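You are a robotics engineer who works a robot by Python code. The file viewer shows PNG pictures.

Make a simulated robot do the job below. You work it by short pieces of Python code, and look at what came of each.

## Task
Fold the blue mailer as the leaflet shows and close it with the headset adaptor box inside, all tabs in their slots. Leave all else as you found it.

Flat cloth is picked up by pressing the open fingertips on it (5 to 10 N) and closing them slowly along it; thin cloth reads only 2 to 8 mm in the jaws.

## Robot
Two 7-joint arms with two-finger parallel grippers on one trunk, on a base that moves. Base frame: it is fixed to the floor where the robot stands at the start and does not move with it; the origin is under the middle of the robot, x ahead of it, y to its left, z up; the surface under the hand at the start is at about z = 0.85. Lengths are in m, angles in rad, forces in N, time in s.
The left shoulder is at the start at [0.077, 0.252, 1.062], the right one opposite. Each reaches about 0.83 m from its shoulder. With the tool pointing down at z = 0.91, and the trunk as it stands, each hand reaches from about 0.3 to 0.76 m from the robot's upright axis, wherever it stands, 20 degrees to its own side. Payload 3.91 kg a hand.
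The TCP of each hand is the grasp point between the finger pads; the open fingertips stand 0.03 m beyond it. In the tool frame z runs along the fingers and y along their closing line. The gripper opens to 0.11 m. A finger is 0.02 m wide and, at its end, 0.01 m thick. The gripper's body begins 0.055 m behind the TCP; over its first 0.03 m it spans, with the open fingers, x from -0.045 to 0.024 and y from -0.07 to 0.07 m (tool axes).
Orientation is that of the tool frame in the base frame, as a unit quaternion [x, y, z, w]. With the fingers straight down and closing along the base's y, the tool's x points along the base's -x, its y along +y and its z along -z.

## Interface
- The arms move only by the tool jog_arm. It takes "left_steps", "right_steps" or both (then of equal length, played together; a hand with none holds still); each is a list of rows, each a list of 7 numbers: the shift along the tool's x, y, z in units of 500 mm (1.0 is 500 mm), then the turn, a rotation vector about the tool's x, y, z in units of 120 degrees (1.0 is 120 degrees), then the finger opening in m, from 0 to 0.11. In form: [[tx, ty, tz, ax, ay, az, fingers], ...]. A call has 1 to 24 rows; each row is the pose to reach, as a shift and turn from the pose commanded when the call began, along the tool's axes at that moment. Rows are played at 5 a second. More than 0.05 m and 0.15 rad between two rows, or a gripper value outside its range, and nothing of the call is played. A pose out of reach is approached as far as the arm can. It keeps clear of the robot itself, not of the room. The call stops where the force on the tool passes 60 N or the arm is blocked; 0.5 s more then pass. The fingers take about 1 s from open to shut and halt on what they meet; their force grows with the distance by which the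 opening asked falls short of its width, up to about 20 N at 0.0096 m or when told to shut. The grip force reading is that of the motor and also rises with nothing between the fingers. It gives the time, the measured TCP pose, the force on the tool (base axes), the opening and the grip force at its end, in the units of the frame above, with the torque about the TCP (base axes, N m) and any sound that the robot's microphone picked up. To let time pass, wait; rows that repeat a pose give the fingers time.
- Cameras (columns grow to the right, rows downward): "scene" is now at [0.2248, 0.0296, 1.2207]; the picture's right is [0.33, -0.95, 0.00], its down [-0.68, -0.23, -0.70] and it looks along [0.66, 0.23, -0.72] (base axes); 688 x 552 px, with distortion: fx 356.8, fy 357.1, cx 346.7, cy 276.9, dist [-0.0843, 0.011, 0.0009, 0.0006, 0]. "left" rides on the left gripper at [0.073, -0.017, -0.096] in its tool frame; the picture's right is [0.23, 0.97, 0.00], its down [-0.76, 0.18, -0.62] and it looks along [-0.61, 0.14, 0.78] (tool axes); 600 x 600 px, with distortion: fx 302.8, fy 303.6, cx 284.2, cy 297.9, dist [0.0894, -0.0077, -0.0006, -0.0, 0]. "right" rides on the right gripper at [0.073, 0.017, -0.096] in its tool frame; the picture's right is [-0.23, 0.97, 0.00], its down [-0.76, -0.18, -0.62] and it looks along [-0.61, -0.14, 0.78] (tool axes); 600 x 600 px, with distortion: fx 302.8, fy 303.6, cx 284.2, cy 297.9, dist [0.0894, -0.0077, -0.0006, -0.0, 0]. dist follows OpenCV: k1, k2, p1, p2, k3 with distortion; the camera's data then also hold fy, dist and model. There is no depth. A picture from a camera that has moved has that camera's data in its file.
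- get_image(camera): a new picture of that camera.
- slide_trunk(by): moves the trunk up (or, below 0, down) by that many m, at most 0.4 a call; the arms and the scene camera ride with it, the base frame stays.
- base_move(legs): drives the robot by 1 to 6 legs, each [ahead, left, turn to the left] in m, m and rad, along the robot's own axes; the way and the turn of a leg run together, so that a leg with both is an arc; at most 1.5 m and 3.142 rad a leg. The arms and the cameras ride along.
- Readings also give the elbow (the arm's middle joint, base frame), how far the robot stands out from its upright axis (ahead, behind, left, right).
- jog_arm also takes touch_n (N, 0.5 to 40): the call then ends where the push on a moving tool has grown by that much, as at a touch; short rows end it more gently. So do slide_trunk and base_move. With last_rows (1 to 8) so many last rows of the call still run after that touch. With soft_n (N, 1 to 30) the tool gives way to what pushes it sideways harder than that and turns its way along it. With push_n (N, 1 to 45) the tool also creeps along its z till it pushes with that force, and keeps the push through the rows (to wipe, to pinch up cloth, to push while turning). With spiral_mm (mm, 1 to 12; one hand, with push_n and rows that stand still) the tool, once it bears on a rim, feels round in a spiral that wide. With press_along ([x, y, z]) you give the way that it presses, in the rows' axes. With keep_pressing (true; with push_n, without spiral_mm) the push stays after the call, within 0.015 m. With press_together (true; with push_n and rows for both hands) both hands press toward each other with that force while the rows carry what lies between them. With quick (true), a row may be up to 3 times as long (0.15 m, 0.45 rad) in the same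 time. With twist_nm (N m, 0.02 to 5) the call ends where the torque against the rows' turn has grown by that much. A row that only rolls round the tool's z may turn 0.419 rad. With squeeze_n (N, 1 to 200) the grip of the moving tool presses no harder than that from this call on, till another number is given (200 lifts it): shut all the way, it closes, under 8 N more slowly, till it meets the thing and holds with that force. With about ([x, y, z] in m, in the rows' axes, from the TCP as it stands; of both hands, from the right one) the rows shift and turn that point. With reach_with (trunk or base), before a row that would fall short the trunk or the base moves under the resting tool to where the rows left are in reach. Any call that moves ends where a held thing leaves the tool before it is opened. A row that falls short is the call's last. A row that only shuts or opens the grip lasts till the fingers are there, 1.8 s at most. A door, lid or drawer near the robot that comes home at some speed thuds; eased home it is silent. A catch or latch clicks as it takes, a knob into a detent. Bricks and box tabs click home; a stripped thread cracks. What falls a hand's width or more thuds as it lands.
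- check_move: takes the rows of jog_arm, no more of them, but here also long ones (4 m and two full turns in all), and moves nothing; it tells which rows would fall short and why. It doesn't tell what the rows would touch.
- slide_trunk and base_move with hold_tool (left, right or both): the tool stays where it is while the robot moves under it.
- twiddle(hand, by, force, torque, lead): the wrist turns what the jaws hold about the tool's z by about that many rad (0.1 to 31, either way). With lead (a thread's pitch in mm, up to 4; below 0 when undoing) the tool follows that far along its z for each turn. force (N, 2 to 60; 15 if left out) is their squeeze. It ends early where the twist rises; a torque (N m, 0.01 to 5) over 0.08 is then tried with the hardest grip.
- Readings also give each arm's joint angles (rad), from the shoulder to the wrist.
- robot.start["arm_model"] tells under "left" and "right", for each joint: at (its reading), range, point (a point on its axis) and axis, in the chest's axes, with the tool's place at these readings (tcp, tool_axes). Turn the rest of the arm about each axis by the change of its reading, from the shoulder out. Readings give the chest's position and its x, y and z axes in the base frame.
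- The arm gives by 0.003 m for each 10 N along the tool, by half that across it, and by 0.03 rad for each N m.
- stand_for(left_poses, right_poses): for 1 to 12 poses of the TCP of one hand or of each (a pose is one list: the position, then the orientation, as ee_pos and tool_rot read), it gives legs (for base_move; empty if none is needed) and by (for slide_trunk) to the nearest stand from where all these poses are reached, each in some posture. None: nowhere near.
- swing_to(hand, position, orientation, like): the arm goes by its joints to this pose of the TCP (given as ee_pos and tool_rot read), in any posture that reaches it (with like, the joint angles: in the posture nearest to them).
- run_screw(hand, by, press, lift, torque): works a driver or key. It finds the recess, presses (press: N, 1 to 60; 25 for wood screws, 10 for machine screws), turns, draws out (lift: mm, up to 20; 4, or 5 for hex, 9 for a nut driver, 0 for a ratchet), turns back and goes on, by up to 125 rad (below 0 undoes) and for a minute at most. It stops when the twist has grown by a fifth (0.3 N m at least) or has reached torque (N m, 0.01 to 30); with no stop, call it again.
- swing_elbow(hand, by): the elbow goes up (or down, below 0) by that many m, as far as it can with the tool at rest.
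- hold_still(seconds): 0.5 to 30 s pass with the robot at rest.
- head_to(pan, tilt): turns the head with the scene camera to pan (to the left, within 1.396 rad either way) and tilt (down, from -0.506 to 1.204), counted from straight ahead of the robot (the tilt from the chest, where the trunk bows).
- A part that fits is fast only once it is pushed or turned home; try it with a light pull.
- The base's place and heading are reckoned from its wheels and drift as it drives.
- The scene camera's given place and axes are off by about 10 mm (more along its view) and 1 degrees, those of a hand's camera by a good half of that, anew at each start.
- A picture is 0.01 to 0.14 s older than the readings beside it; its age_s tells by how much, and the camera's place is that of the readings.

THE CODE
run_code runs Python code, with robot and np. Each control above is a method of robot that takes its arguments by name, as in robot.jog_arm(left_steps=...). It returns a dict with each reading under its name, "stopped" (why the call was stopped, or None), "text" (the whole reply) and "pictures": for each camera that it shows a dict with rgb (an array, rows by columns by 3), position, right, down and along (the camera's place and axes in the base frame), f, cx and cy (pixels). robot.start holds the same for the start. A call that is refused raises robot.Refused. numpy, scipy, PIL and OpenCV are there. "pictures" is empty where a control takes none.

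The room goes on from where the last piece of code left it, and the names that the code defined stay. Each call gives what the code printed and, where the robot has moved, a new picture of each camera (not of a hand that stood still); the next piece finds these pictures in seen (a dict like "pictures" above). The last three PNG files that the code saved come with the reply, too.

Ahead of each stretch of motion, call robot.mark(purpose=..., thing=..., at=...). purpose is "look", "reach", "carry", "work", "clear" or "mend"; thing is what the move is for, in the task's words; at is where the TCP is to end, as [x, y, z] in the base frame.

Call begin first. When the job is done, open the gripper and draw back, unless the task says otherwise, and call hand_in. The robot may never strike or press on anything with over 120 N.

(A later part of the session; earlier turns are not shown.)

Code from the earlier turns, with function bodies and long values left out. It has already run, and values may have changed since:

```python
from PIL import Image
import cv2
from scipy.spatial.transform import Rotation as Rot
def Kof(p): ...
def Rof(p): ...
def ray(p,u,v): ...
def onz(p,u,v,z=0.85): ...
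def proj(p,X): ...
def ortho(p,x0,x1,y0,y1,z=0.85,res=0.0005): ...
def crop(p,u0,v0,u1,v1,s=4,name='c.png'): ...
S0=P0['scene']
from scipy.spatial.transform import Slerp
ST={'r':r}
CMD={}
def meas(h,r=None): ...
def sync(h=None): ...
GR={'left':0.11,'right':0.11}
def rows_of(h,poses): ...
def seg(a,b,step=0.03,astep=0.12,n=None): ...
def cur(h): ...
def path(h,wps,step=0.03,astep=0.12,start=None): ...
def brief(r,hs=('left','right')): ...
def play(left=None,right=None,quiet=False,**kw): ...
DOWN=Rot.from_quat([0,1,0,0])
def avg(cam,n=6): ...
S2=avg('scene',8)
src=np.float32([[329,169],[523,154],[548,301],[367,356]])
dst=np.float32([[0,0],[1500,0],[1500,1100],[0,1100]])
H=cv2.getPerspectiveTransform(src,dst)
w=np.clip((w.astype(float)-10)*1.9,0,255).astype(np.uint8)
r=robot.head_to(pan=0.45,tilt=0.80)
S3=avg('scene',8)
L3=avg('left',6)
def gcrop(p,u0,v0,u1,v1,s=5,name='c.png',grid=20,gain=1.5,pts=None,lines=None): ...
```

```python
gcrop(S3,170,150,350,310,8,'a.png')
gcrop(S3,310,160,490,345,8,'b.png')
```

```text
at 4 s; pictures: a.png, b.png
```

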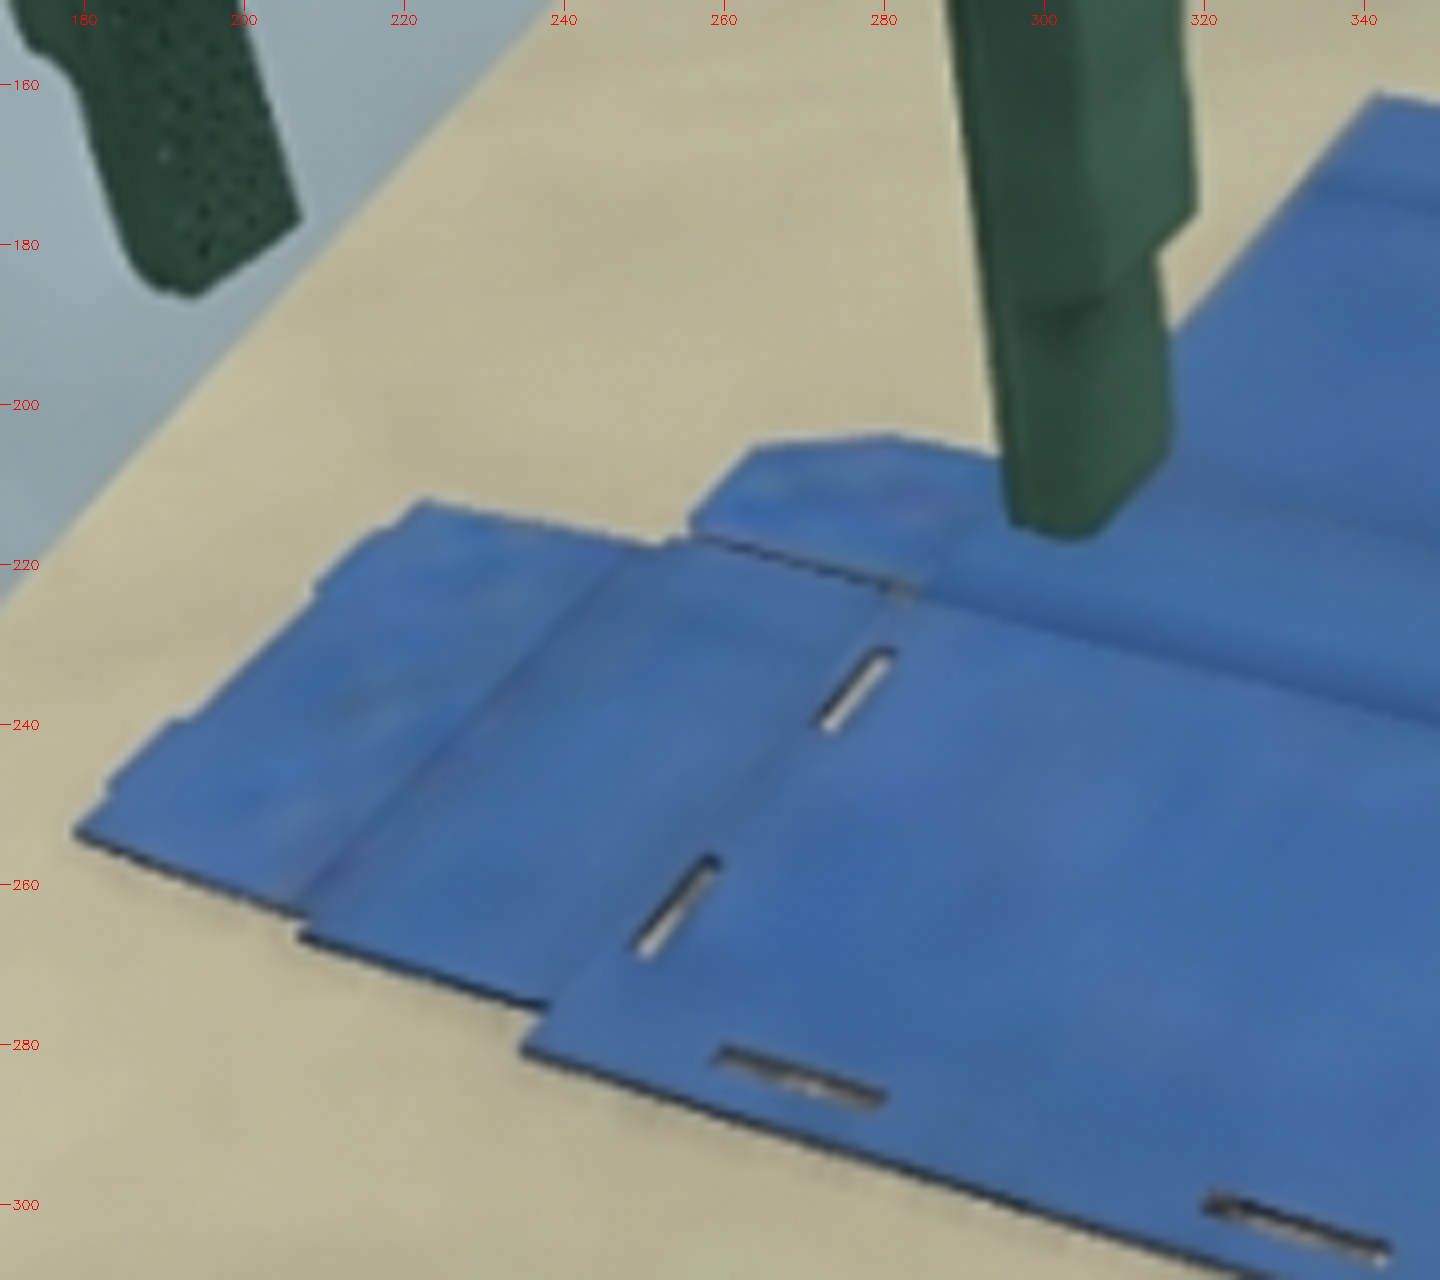

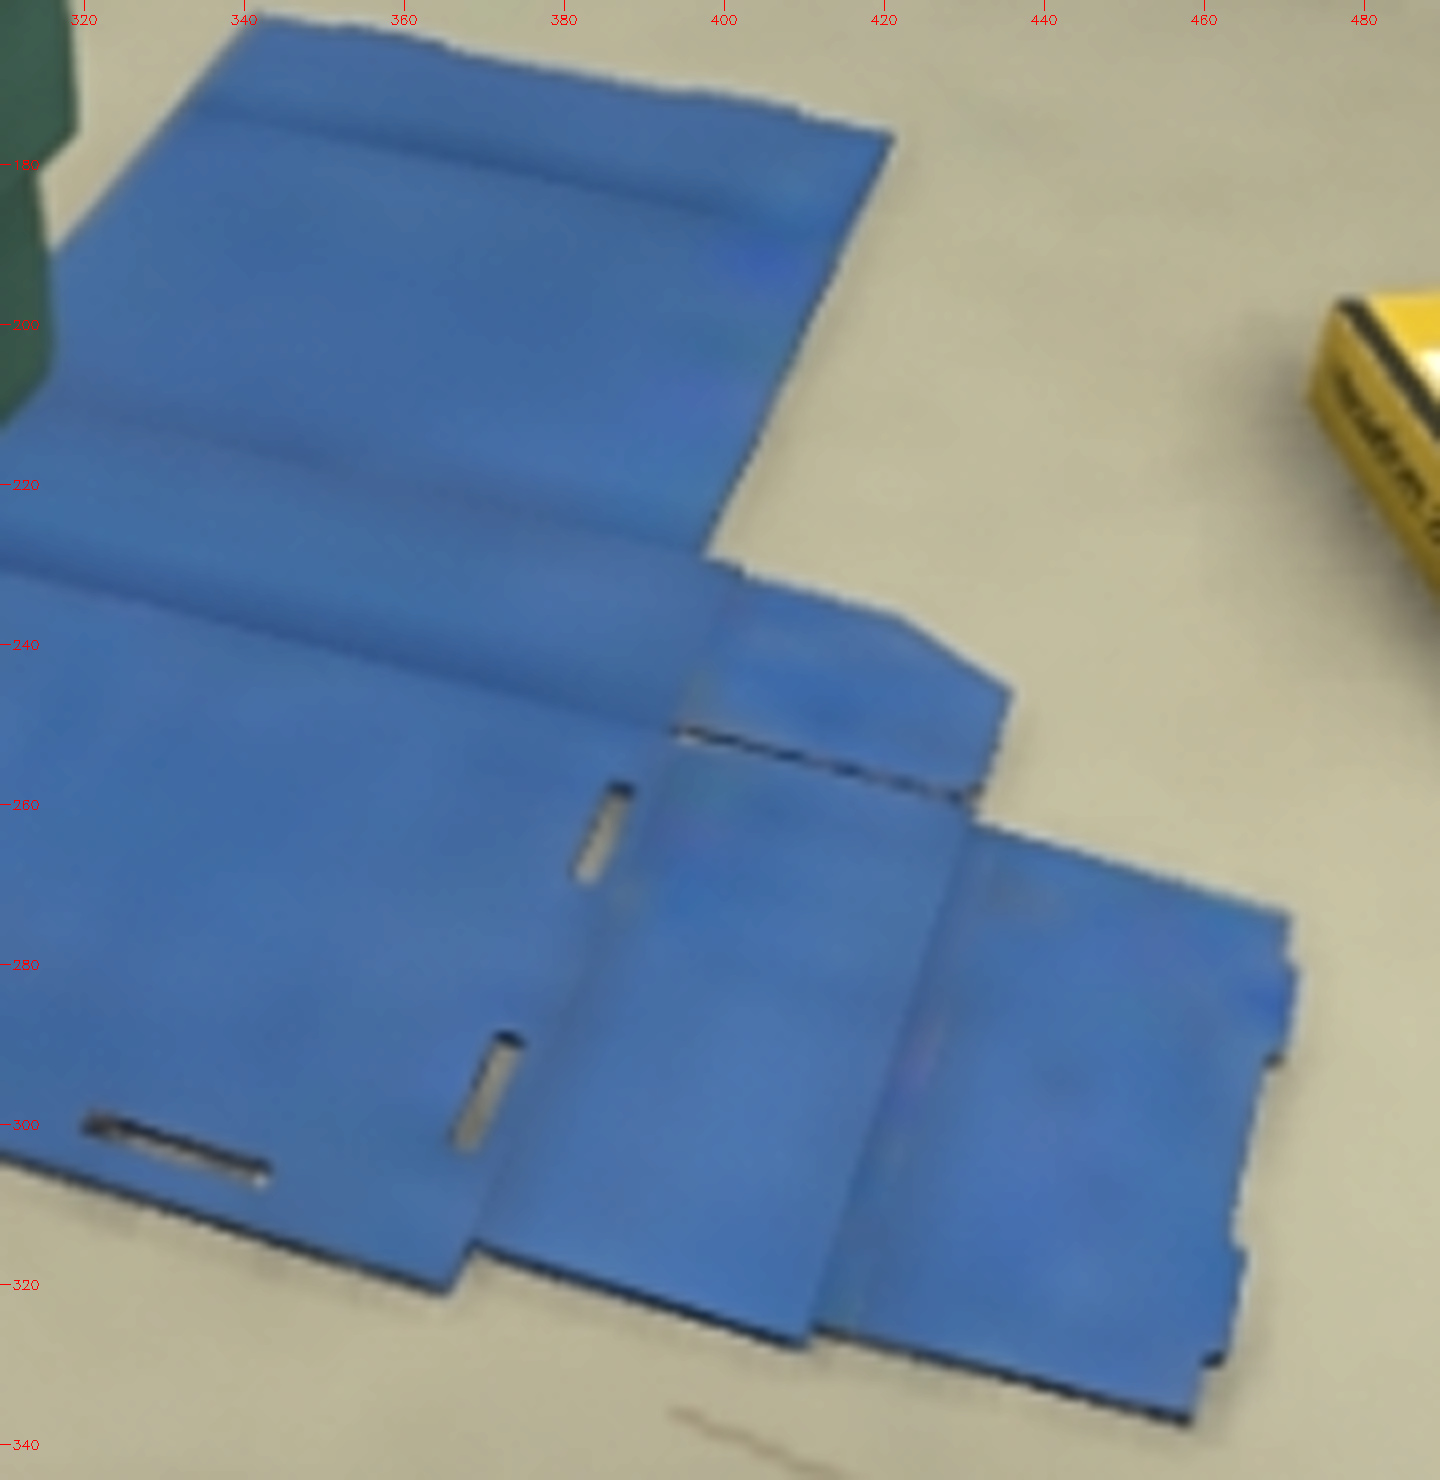

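```python
from scipy.optimize import least_squares
def px(u0,v0,s,d): return {k:(u0+(x+0.5)/s-0.5,v0+(y+0.5)/s-0.5) for k,(x,y) in d.items()}
oL={**px(0,130,6,dict(R_fNO=(129,156),R_wNO=(567,190),R_fNI=(570,219),R_bN=(945,202),R_wNI=(950,271),R_s1n=(1010,388),R_s1f=(1022,544),R_s2n=(1040,738),R_s2f=(1047,856),R_fso=(1176,317),R_fsi=(1382,353),R_eOF=(750,1015),R_eC=(890,1082),R_eIF=(1048,1106),R_lr=(1090,1120),R_t1n=(142,245),R_t1f=(190,378),R_t2n=(295,645))),
    **px(230,160,6,dict(L_bN=(767,237),L_wNI=(749,301),L_wNO=(1052,342),L_fNI=(1046,364),L_fNO=(1354,427),L_t1n=(1331,497),L_t1f=(1272,593),L_fsi=(362,238),L_fso=(552,271),L_s1n=(675,385),L_s1f=(632,519),L_s2n=(575,690),L_s2f=(546,796),L_eON=(790,908),L_eOF=(750,1004),L_eC=(630,1035),L_eIF=(487,1024),L_lr=(446,1027),L_fFI=(806,880)))}
oS={**px(170,150,8,dict(L_fNO=(74,828),L_fFO=(422,498),L_fNI=(308,912),L_wNO=(298,932),L_wNI=(550,1002),L_bN=(520,1045),L_fFI=(660,545),L_eON=(688,522),L_eOF=(755,446),L_eC=(890,434),L_s2f=(885,647),L_s2n=(824,730),L_s1f=(712,855),L_s1n=(640,957),L_fso=(718,1053),L_fsi=(882,1102))),
    **px(310,160,8,dict(L_lF=(255,12),R_lF=(895,134),L_lc=(190,108),R_lc=(845,228),R_lr=(704,556),R_eIF=(745,575),R_eC=(898,617),R_eOF=(1014,690),R_eON=(982,792),R_fFI=(975,822),R_fFO=(1292,915),R_fNO=(1191,1415),R_fNI=(812,1322),R_wNO=(806,1342),R_wNI=(474,1238),R_bN=(447,1290),R_s2f=(623,782),R_s2n=(581,885),R_s1f=(512,1032),R_s1n=(461,1152),R_fsi=(86,1120),R_fso=(270,1174),R_t1n=(1224,1355),R_t1f=(1246,1250),R_t2n=(1283,1058),R_t2f=(1299,968)))}
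def tri(obs):
    A=np.zeros((3,3));b=np.zeros(3)
    for p,(u,v) in obs:
        d=ray(p,u,v);M=np.eye(3)-np.outer(d,d);A+=M;b+=M@p['position']
    X=np.linalg.solve(A,b); return X,[np.round(proj(p,X)[0]-uv,1) for p,uv in obs]
for k in oL:
    if k in oS: print(k,*tri([(L3,oL[k]),(S3,oS[k])]))
def adj(p,d):
    q=dict(p); R=Rof(p); R2=R@Rot.from_rotvec(d[3:]).as_matrix(); q['position']=p['position']+R@d[:3]; q['right'],q['down'],q['along']=R2.T; return q
par0=dict(x=0.62,y=0.25,z=0.852,yaw=0.07,W=0.098,D=0.145,Dw=0.135,H=0.058,Df=0.13,Ff=0.005,Hf=0.06,T=0.003,sb=0.092,s1n=0.12,s1f=0.095,s2n=0.045,s2f=0.02,fa=0.133,fso=0.064,fsi=0.031,t1n=0.118,t1f=0.097,t2n=0.043,t2f=0.022,
 Hb=0.055,Wb=0.095,E=0.06,eN=0.002,eF=0.053,eO=0.038,eC=0.033,Wl=0.087,Ll=0.135,Lf=0.055,aLw=0.03,aRw=0.03,aLf=0.03,aRf=0.03,aB=0.02,aL=0.0,aF=0.03,aLe=0.03,aRe=0.03)
def model(q):
    P={}
    for S,s in (('L',1),('R',-1)):
        aw=q['a'+S+'w'];af=aw+q['a'+S+'f']
        wall=lambda a,h:np.array([-a,s*(q['W']+h*np.cos(aw)),h*np.sin(aw)])
        flap=lambda a,h:wall(a,q['H'])+np.array([0,s*h*np.cos(af),h*np.sin(af)])
        aB=q['aB']; eb=np.array([np.cos(aB),0,np.sin(aB)]); nb=np.array([-np.sin(aB),0,np.cos(aB)]); ae=q['a'+S+'e']
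        ear=lambda h,e:h*eb+np.array([0,s*(q['Wb']+e*np.cos(ae)),0])+nb*e*np.sin(ae)
        al=aB+q['aL']; el=np.array([np.cos(al),0,np.sin(al)]); aF=al+q['aF']; ef=np.array([np.cos(aF),0,np.sin(aF)])
        lr=q['Hb']*eb+np.array([0,s*q['Wl'],0])
        d=dict(bN=[-q['D'],s*q['W'],0],wNI=wall(q['Dw'],0),wNO=wall(q['Dw'],q['H']),fNI=flap(q['Df'],0),fNO=flap(q['Df'],q['Hf']),fFI=flap(q['Ff'],0),fFO=flap(q['Ff'],q['Hf']),
          fso=[-q['fa'],s*q['fso'],0],fsi=[-q['fa'],s*q['fsi'],0],eON=ear(q['eN'],q['E']),eOF=ear(q['eO'],q['E']),eC=ear(q['eF'],q['eC']),eIF=ear(q['eF'],0),lr=lr,lc=lr+el*q['Ll'],lF=lr+el*q['Ll']+ef*q['Lf'])
        for k in ('s1n','s1f','s2n','s2f'): d[k]=[-q[k],s*q['sb'],0]
        for k in ('t1n','t1f','t2n','t2f'): d[k]=flap(q[k],q['Hf']+q['T'])
        for k,v in d.items(): P[S+'_'+k]=np.array(v,float)
    Rz=Rot.from_euler('z',q['yaw']); o=np.array([q['x'],q['y'],q['z']])
    return {k:Rz.apply(v)+o for k,v in P.items()}
keys=list(par0)
def res(x):
    q=dict(zip(keys,x[:len(keys)])); dS=x[-12:-6]; dL=x[-6:]
    M=model(q); out=[]
    for p,o in ((adj(S3,dS),oS),(adj(L3,dL),oL)):
        out+=list(((proj(p,[M[k] for k in o])-np.array(list(o.values())))/0.4).ravel())
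    out+=list(dS/np.array([.006,.006,.01,.01,.01,.01]))+list(dL/np.array([.0035,.0035,.006,.006,.006,.006]))+[(q['z']-0.852)/0.005,q['aB']/0.05,q['aL']/0.05,q['aF']/0.1,(q['Lf']-q['Hb'])/0.003]
    return np.array(out)
sol=least_squares(res,np.r_[list(par0.values()),np.zeros(12)],x_scale=0.01)
Q=dict(zip(keys,sol.x)); sd=np.sqrt(np.diag(np.linalg.inv(sol.jac.T@sol.jac)))
print('rms',np.sqrt(np.mean(sol.fun**2))*0.4)
for k,s_ in zip(keys,sd): print(k,round(Q[k],4),'+-',round(s_,4),end=' | ')
print(sol.x[-12:])
for k,v in model(Q).items():
    if k[2:] in('fNO','wNO','eOF','lF','lc','bN'): print(k,v)
```

```text
R_fNO [0.4894 0.0263 0.8727] [array([-2.9,  3.7]), array([-2.2,  2.4])]
R_wNO [0.4773 0.0815 0.8743] [array([-2.2,  3. ]), array([-1.9,  1.8])]
R_fNI [0.4808 0.0817 0.8751] [array([-2.1,  2.8]), array([-1.8,  1.7])]
R_bN [0.4633 0.1323 0.8768] [array([-1.1,  1.4]), array([-0.9,  0.8])]
R_wNI [0.4727 0.1325 0.8777] [array([-1.5,  2. ]), array([-1.3,  1.1])]
R_s1n [0.4868 0.1406 0.8786] [array([-1.3,  1.7]), array([-1.1,  1. ])]
R_s1f [0.5104 0.1425 0.8814] [array([-1.6,  2.2]), array([-1.4,  1.4])]
R_s2n [0.5452 0.1448 0.8814] [array([-1.7,  2.5]), array([-1.5,  1.7])]
R_s2f [0.5675 0.1466 0.8847] [array([-2.1,  3.1]), array([-1.8,  2.1])]
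R_fso [0.4691 0.1644 0.881 ] [array([-0.9,  1.1]), array([-0.8,  0.6])]
R_fsi [0.4656 0.1938 0.8832] [array([-0.4,  0.5]), array([-0.4,  0.2])]
R_eOF [0.6213 0.0928 0.8815] [array([-2.9,  4.6]), array([-2.3,  3.4])]
R_eC [0.6309 0.1174 0.8828] [array([-2.6,  4.2]), array([-2.1,  3.1])]
R_eIF [0.6292 0.1466 0.8838] [array([-2.4,  4. ]), array([-2. ,  2.9])]
R_lr [0.6295 0.1549 0.8854] [array([-2.3,  3.9]), array([-2. ,  2.8])]
R_t1n [0.5016 0.0245 0.8731] [array([-3. ,  3.8]), array([-2.3,  2.5])]
R_t1f [0.5195 0.0263 0.8755] [array([-3.5,  4.4]), array([-2.6,  3. ])]
R_t2n [0.5625 0.0293 0.8745] [array([-2.9,  3.9]), array([-2.1,  2.8])]
L_bN [0.4437 0.3034 0.8909] [array([ 3.2, -2.5]), array([ 2.3, -0.9])]
L_wNI [0.4524 0.3038 0.8926] [array([ 3. , -2.4]), array([ 2.2, -1. ])]
L_wNO [0.4469 0.3492 0.8947] [array([ 5.5, -3.5]), array([ 3.6, -1.1])]
L_fNI [0.4493 0.3484 0.8975] [array([ 5.3, -3.3]), array([ 3.5, -1.1])]
L_fNO [0.4479 0.3973 0.8981] [array([ 8.2, -3.7]), array([ 4.8, -0.8])]
L_fsi [0.459  0.2465 0.8885] [array([ 1. , -1.1]), array([ 0.8, -0.5])]
L_fso [0.4561 0.2747 0.8901] [array([ 1.9, -1.8]), array([ 1.5, -0.8])]
L_s1n [0.4675 0.2978 0.8919] [array([ 2.2, -1.9]), array([ 1.7, -0.9])]
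L_s1f [0.4873 0.2966 0.8986] [array([ 1.6, -1.5]), array([ 1.3, -0.8])]
L_s2n [0.5191 0.2966 0.9007] [array([ 0.4, -0.5]), array([ 0.3, -0.3])]
L_s2f [0.5395 0.2974 0.9037] [array([ 0., -0.]), array([ 0., -0.])]
L_eON [0.5447 0.3414 0.9143] [array([ 0.4, -0.4]), array([ 0.3, -0.3])]
L_eOF [0.5653 0.3412 0.9175] [array([-0.1,  0.1]), array([-0.1,  0. ])]
L_eC [0.5843 0.3258 0.9117] [array([-0.8,  1.1]), array([-0.7,  0.7])]
L_fFI [0.5378 0.342  0.914 ] [array([ 0.9, -0.9]), array([ 0.7, -0.5])]
rms 0.4343563887411752
x 0.6116 +- 0.007 | y 0.2331 +- 0.0035 | z 0.8539 +- 0.0046 | yaw 0.0653 +- 0.0051 | W 0.0956 +- 0.0018 | D 0.144 +- 0.0048 | Dw 0.1337 +- 0.0047 | H 0.0545 +- 0.0011 | Df 0.1286 +- 0.0046 | Ff 0.0122 +- 0.004 | Hf 0.0563 +- 0.0011 | T 0.0034 +- 0.0003 | sb 0.0881 +- 0.0017 | s1n 0.1171 +- 0.0045 | s1f 0.0902 +- 0.0043 | s2n 0.0515 +- 0.0041 | s2f 0.0248 +- 0.004 | fa 0.1333 +- 0.0047 | fso 0.0618 +- 0.0012 | fsi 0.0297 +- 0.0006 | t1n 0.1143 +- 0.0045 | t1f 0.0942 +- 0.0043 | t2n 0.0485 +- 0.0041 | t2f 0.028 +- 0.0041 | Hb 0.045 +- 0.004 | Wb 0.0918 +- 0.0018 | E 0.0577 +- 0.0012 | eN -0.0017 +- 0.0041 | eF 0.0417 +- 0.004 | eO 0.0275 +- 0.004 | eC 0.0326 +- 0.0008 | Wl 0.0826 +- 0.0016 | Ll 0.1316 +- 0.0033 | Lf 0.045 +- 0.0026 | aLw -0.0169 +- 0.0096 | aRw -0.0238 +- 0.0096 | aLf 0.0442 +- 0.0156 | aRf 0.0598 +- 0.0151 | aB -0.0008 +- 0.0163 | aL -0.0198 +- 0.0197 | aF 0.0627 +- 0.0416 | aLe -0.0249 +- 0.0134 | aRe -0.0205 +- 0.0129 | [ 0.0035  0.01    0.0098  0.0009  0.0077  0.0104  0.0015  0.0024 -0.0028 -0.0097  0.006  -0.0008]
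L_bN [0.4616 0.3191 0.8539]
L_wNO [0.4683 0.3741 0.853 ]
L_fNO [0.4698 0.4306 0.8546]
L_eOF [0.6293 0.384  0.8525]
L_lc [0.7824 0.327  0.8512]
L_lF [0.8273 0.33   0.8531]
R_bN [0.4741 0.1283 0.8539]
R_wNO [0.4879 0.0746 0.8527]
R_fNO [0.4967 0.0188 0.8547]
R_eOF [0.6488 0.0857 0.8527]
R_lc [0.7932 0.1622 0.8512]
R_lF [0.8381 0.1651 0.8531]
at 4 s; pictures: none, as the robot has not moved
```

```python
print('table foot',onz(S0,238,510,0.0))
robot.mark(purpose="reach",thing="blue mailer",at=[0.45,0.46,1.053])
r=robot.base_move(legs=[[0.02,0.195,0.067]]); ST['r']=r
r=robot.head_to(pan=0.0,tilt=0.85); ST['r']=r; sync()
print(r['text'])
```

```text
table foot [0.3178 0.4067 0.    ]
time_s: 8.3
left_ee_pos: [0.4342, 0.4614, 1.0537]
left_tool_rot: [-0.035, 0.999, -0.001, 0.0]
left_wrist_force: [-0.6, 0.3, -0.3]
left_ft_torque: [0.0, -0.03, 0.0]
left_opening: 0.1099
left_finger_force: 0.1
left_joint angles: [2.258, 0.843, -1.141, 1.967, 1.871, -2.012, 1.211]
left_elbow: [0.2909, 0.7009, 1.1047]
right_ee_pos: [0.4284, -0.0259, 0.9795]
right_tool_rot: [-0.034, 0.999, 0.0, 0.001]
right_wrist_force: [0.4, 0.4, 0.4]
right_ft_torque: [-0.01, 0.01, 0.0]
right_opening: 0.1099
right_finger_force: 0.1
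right_joint angles: [2.251, 1.018, -1.326, 2.217, -1.311, 1.805, -1.904]
right_elbow: [0.3244, -0.3036, 1.0907]
trunk travel left (down, up): [-0.324, 0.19]
robot x, y, heading: [0.0104, 0.192, 0.066]
stands out: [0.487, 0.312, 0.557, 0.588]
chest position: [0.0732, 0.1986, 1.0725]
chest axes: [[0.843, 0.0594, -0.5346], [-0.0703, 0.9975, 0.0], [0.5333, 0.0376, 0.8451]]
head pan, tilt: [0.0, 0.852]
at 8 s; pictures: scene, right, left
```

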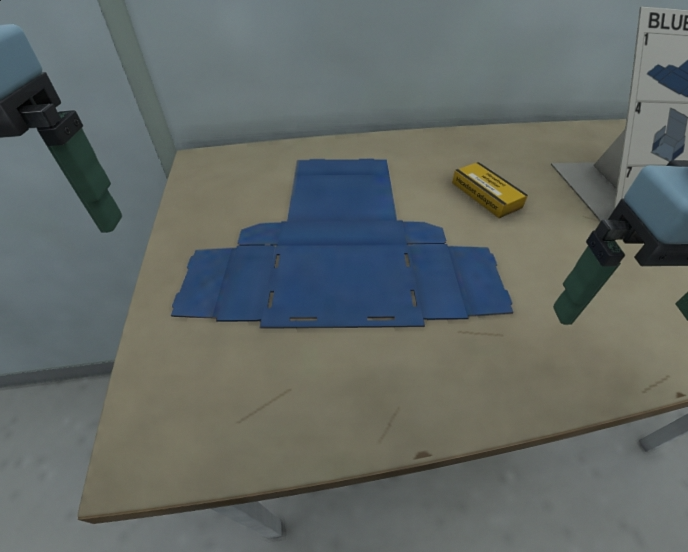

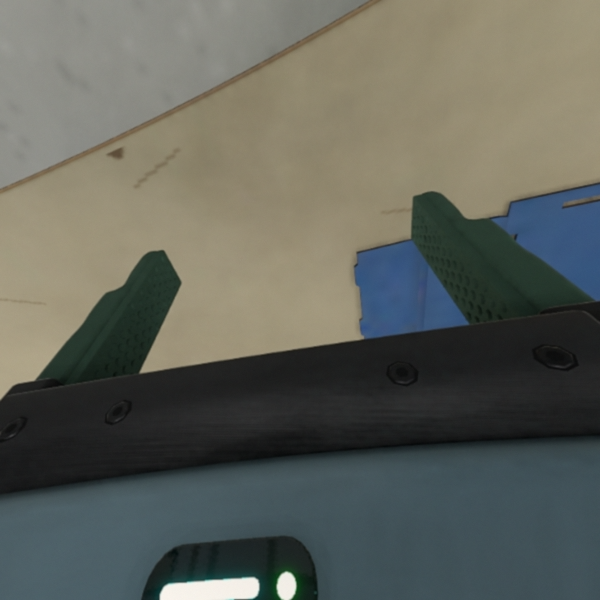

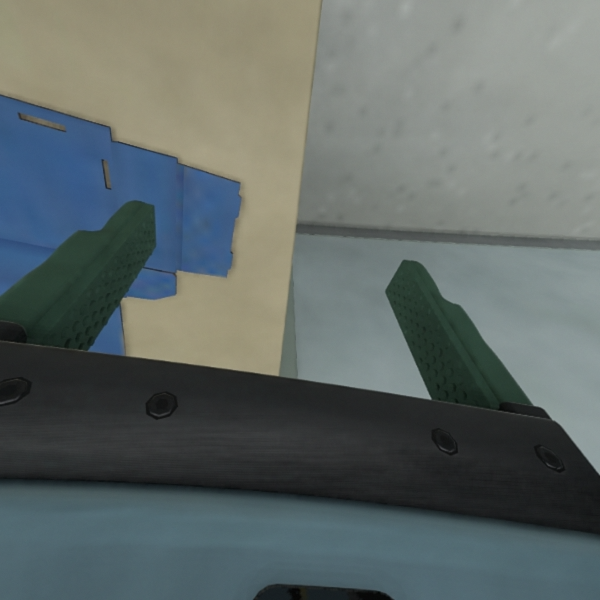

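```python
S4=avg('scene',8); L4=avg('left',6); R4=avg('right',6); r4=ST['r']
gcrop(S4,160,150,350,335,8,'a.png')
gcrop(S4,335,150,535,335,8,'b.png')
gcrop(L4,0,85,260,365,6,'c.png')
```

```text
at 8 s; pictures: a.png, b.png, c.png
```

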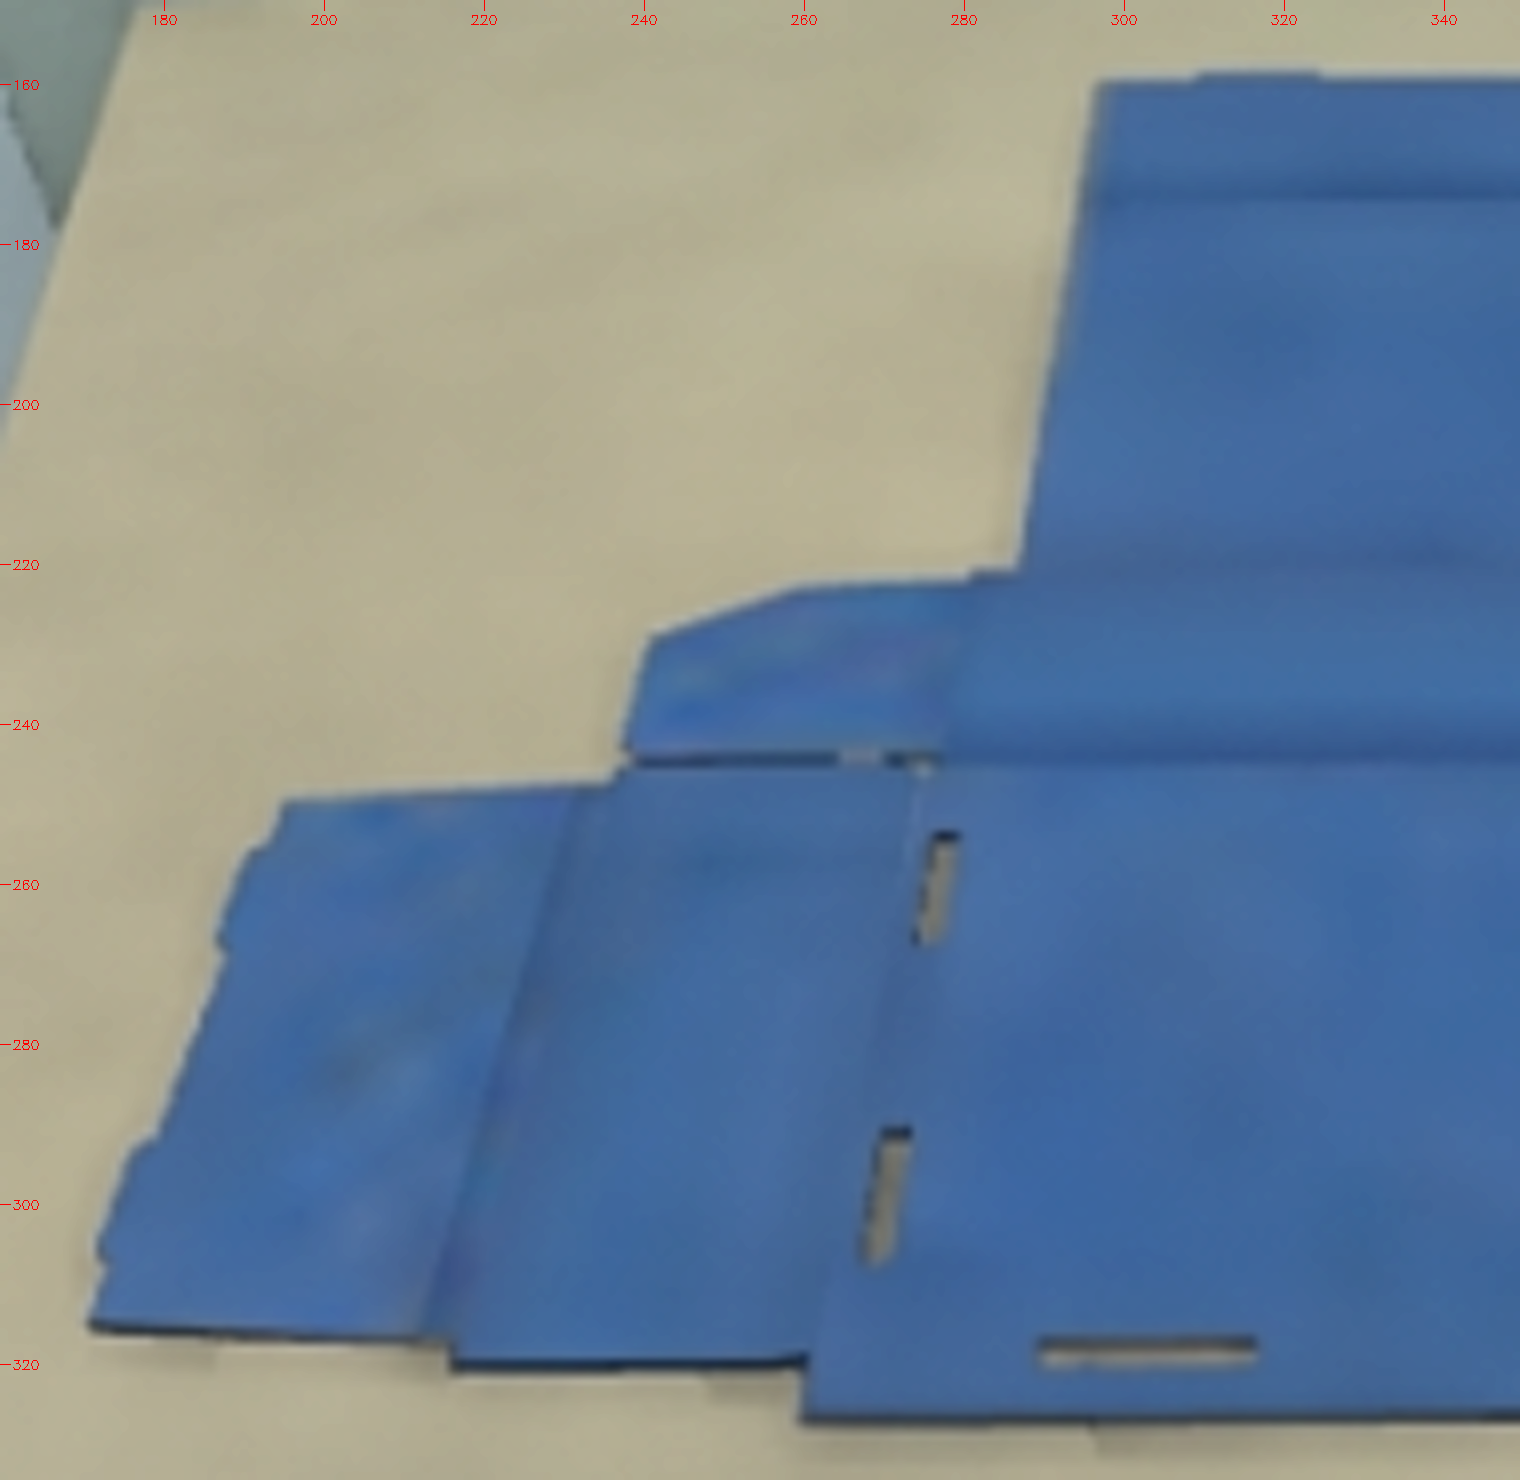

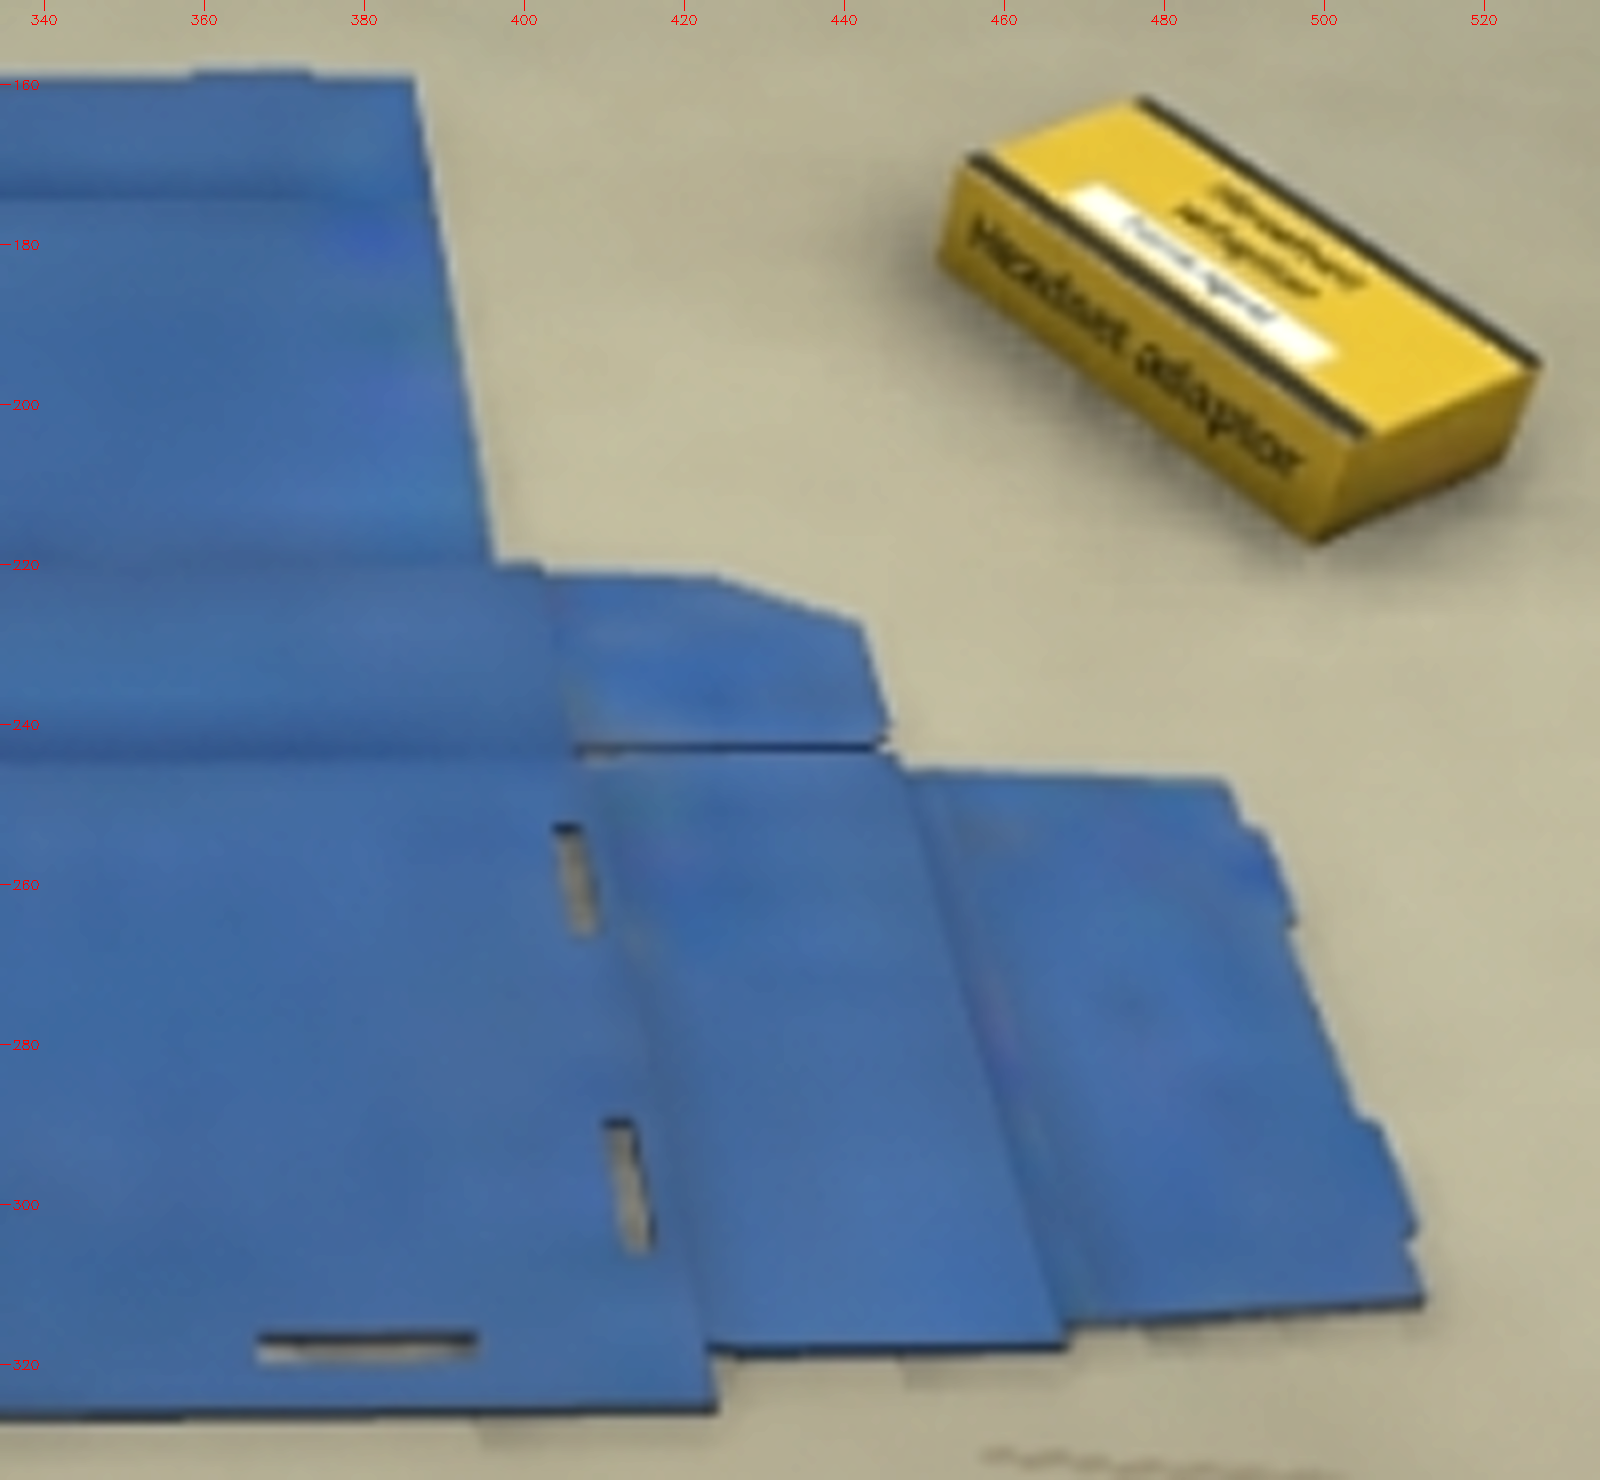

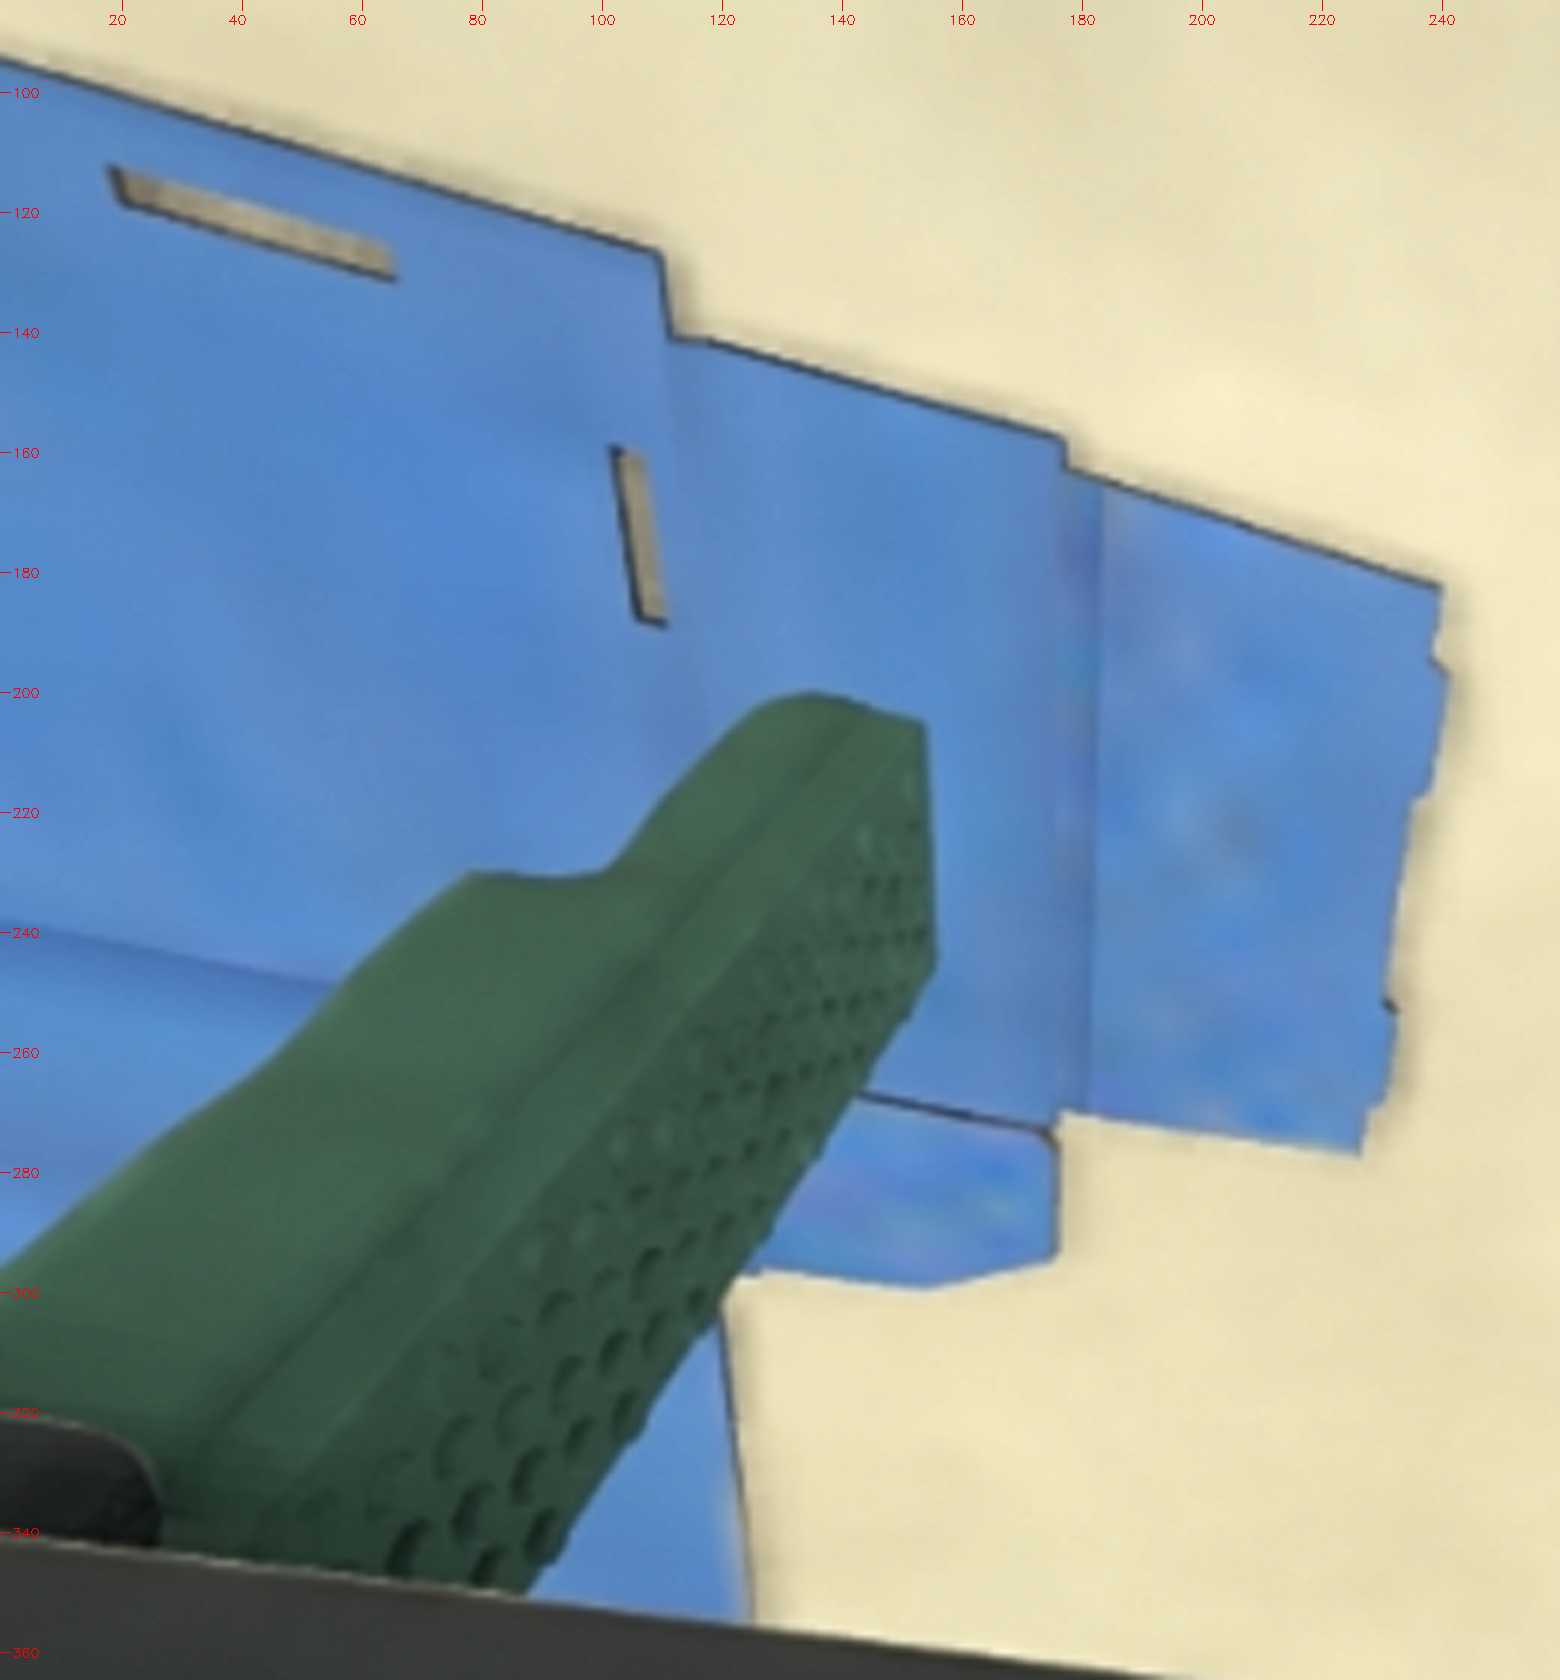

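```python
gcrop(R4,340,170,600,350,6,'a.png',gain=1.6)
def tile(items,name,cols=3):
    ims=[]
    for p,u,v,hw,s,g,pts in items:
        gcrop(p,u-hw,v-hw,u+hw,v+hw,s,'/tmp/t.png',10,g,pts); ims.append(np.array(Image.open('/tmp/t.png')))
    while len(ims)%cols: ims.append(np.zeros_like(ims[0]))
    Image.fromarray(np.vstack([np.hstack(ims[i:i+cols]) for i in range(0,len(ims),cols)])).save(name)
def tips(h,r,g=None):
    p,R=meas(h,r); g=r[h+'_opening'] if g is None else g
    return np.array([p+R.apply([x,y*g/2,0.03]) for y in (-1,1) for x in (-0.01,0.01)])
tile([(R4,165,270,32,8,2.5,tips('right',r4)),(R4,425,215,32,8,2.5,tips('right',r4)),(S4,570,305,32,8,2.5,tips('right',r4)),(L4,145,225,32,8,2.5,tips('left',r4)),(L4,405,280,32,8,2.5,tips('left',r4)),(S4,105,212,32,8,2.5,tips('left',r4))],'b.png')
```

```text
at 8 s; pictures: a.png, t.png, b.png
```

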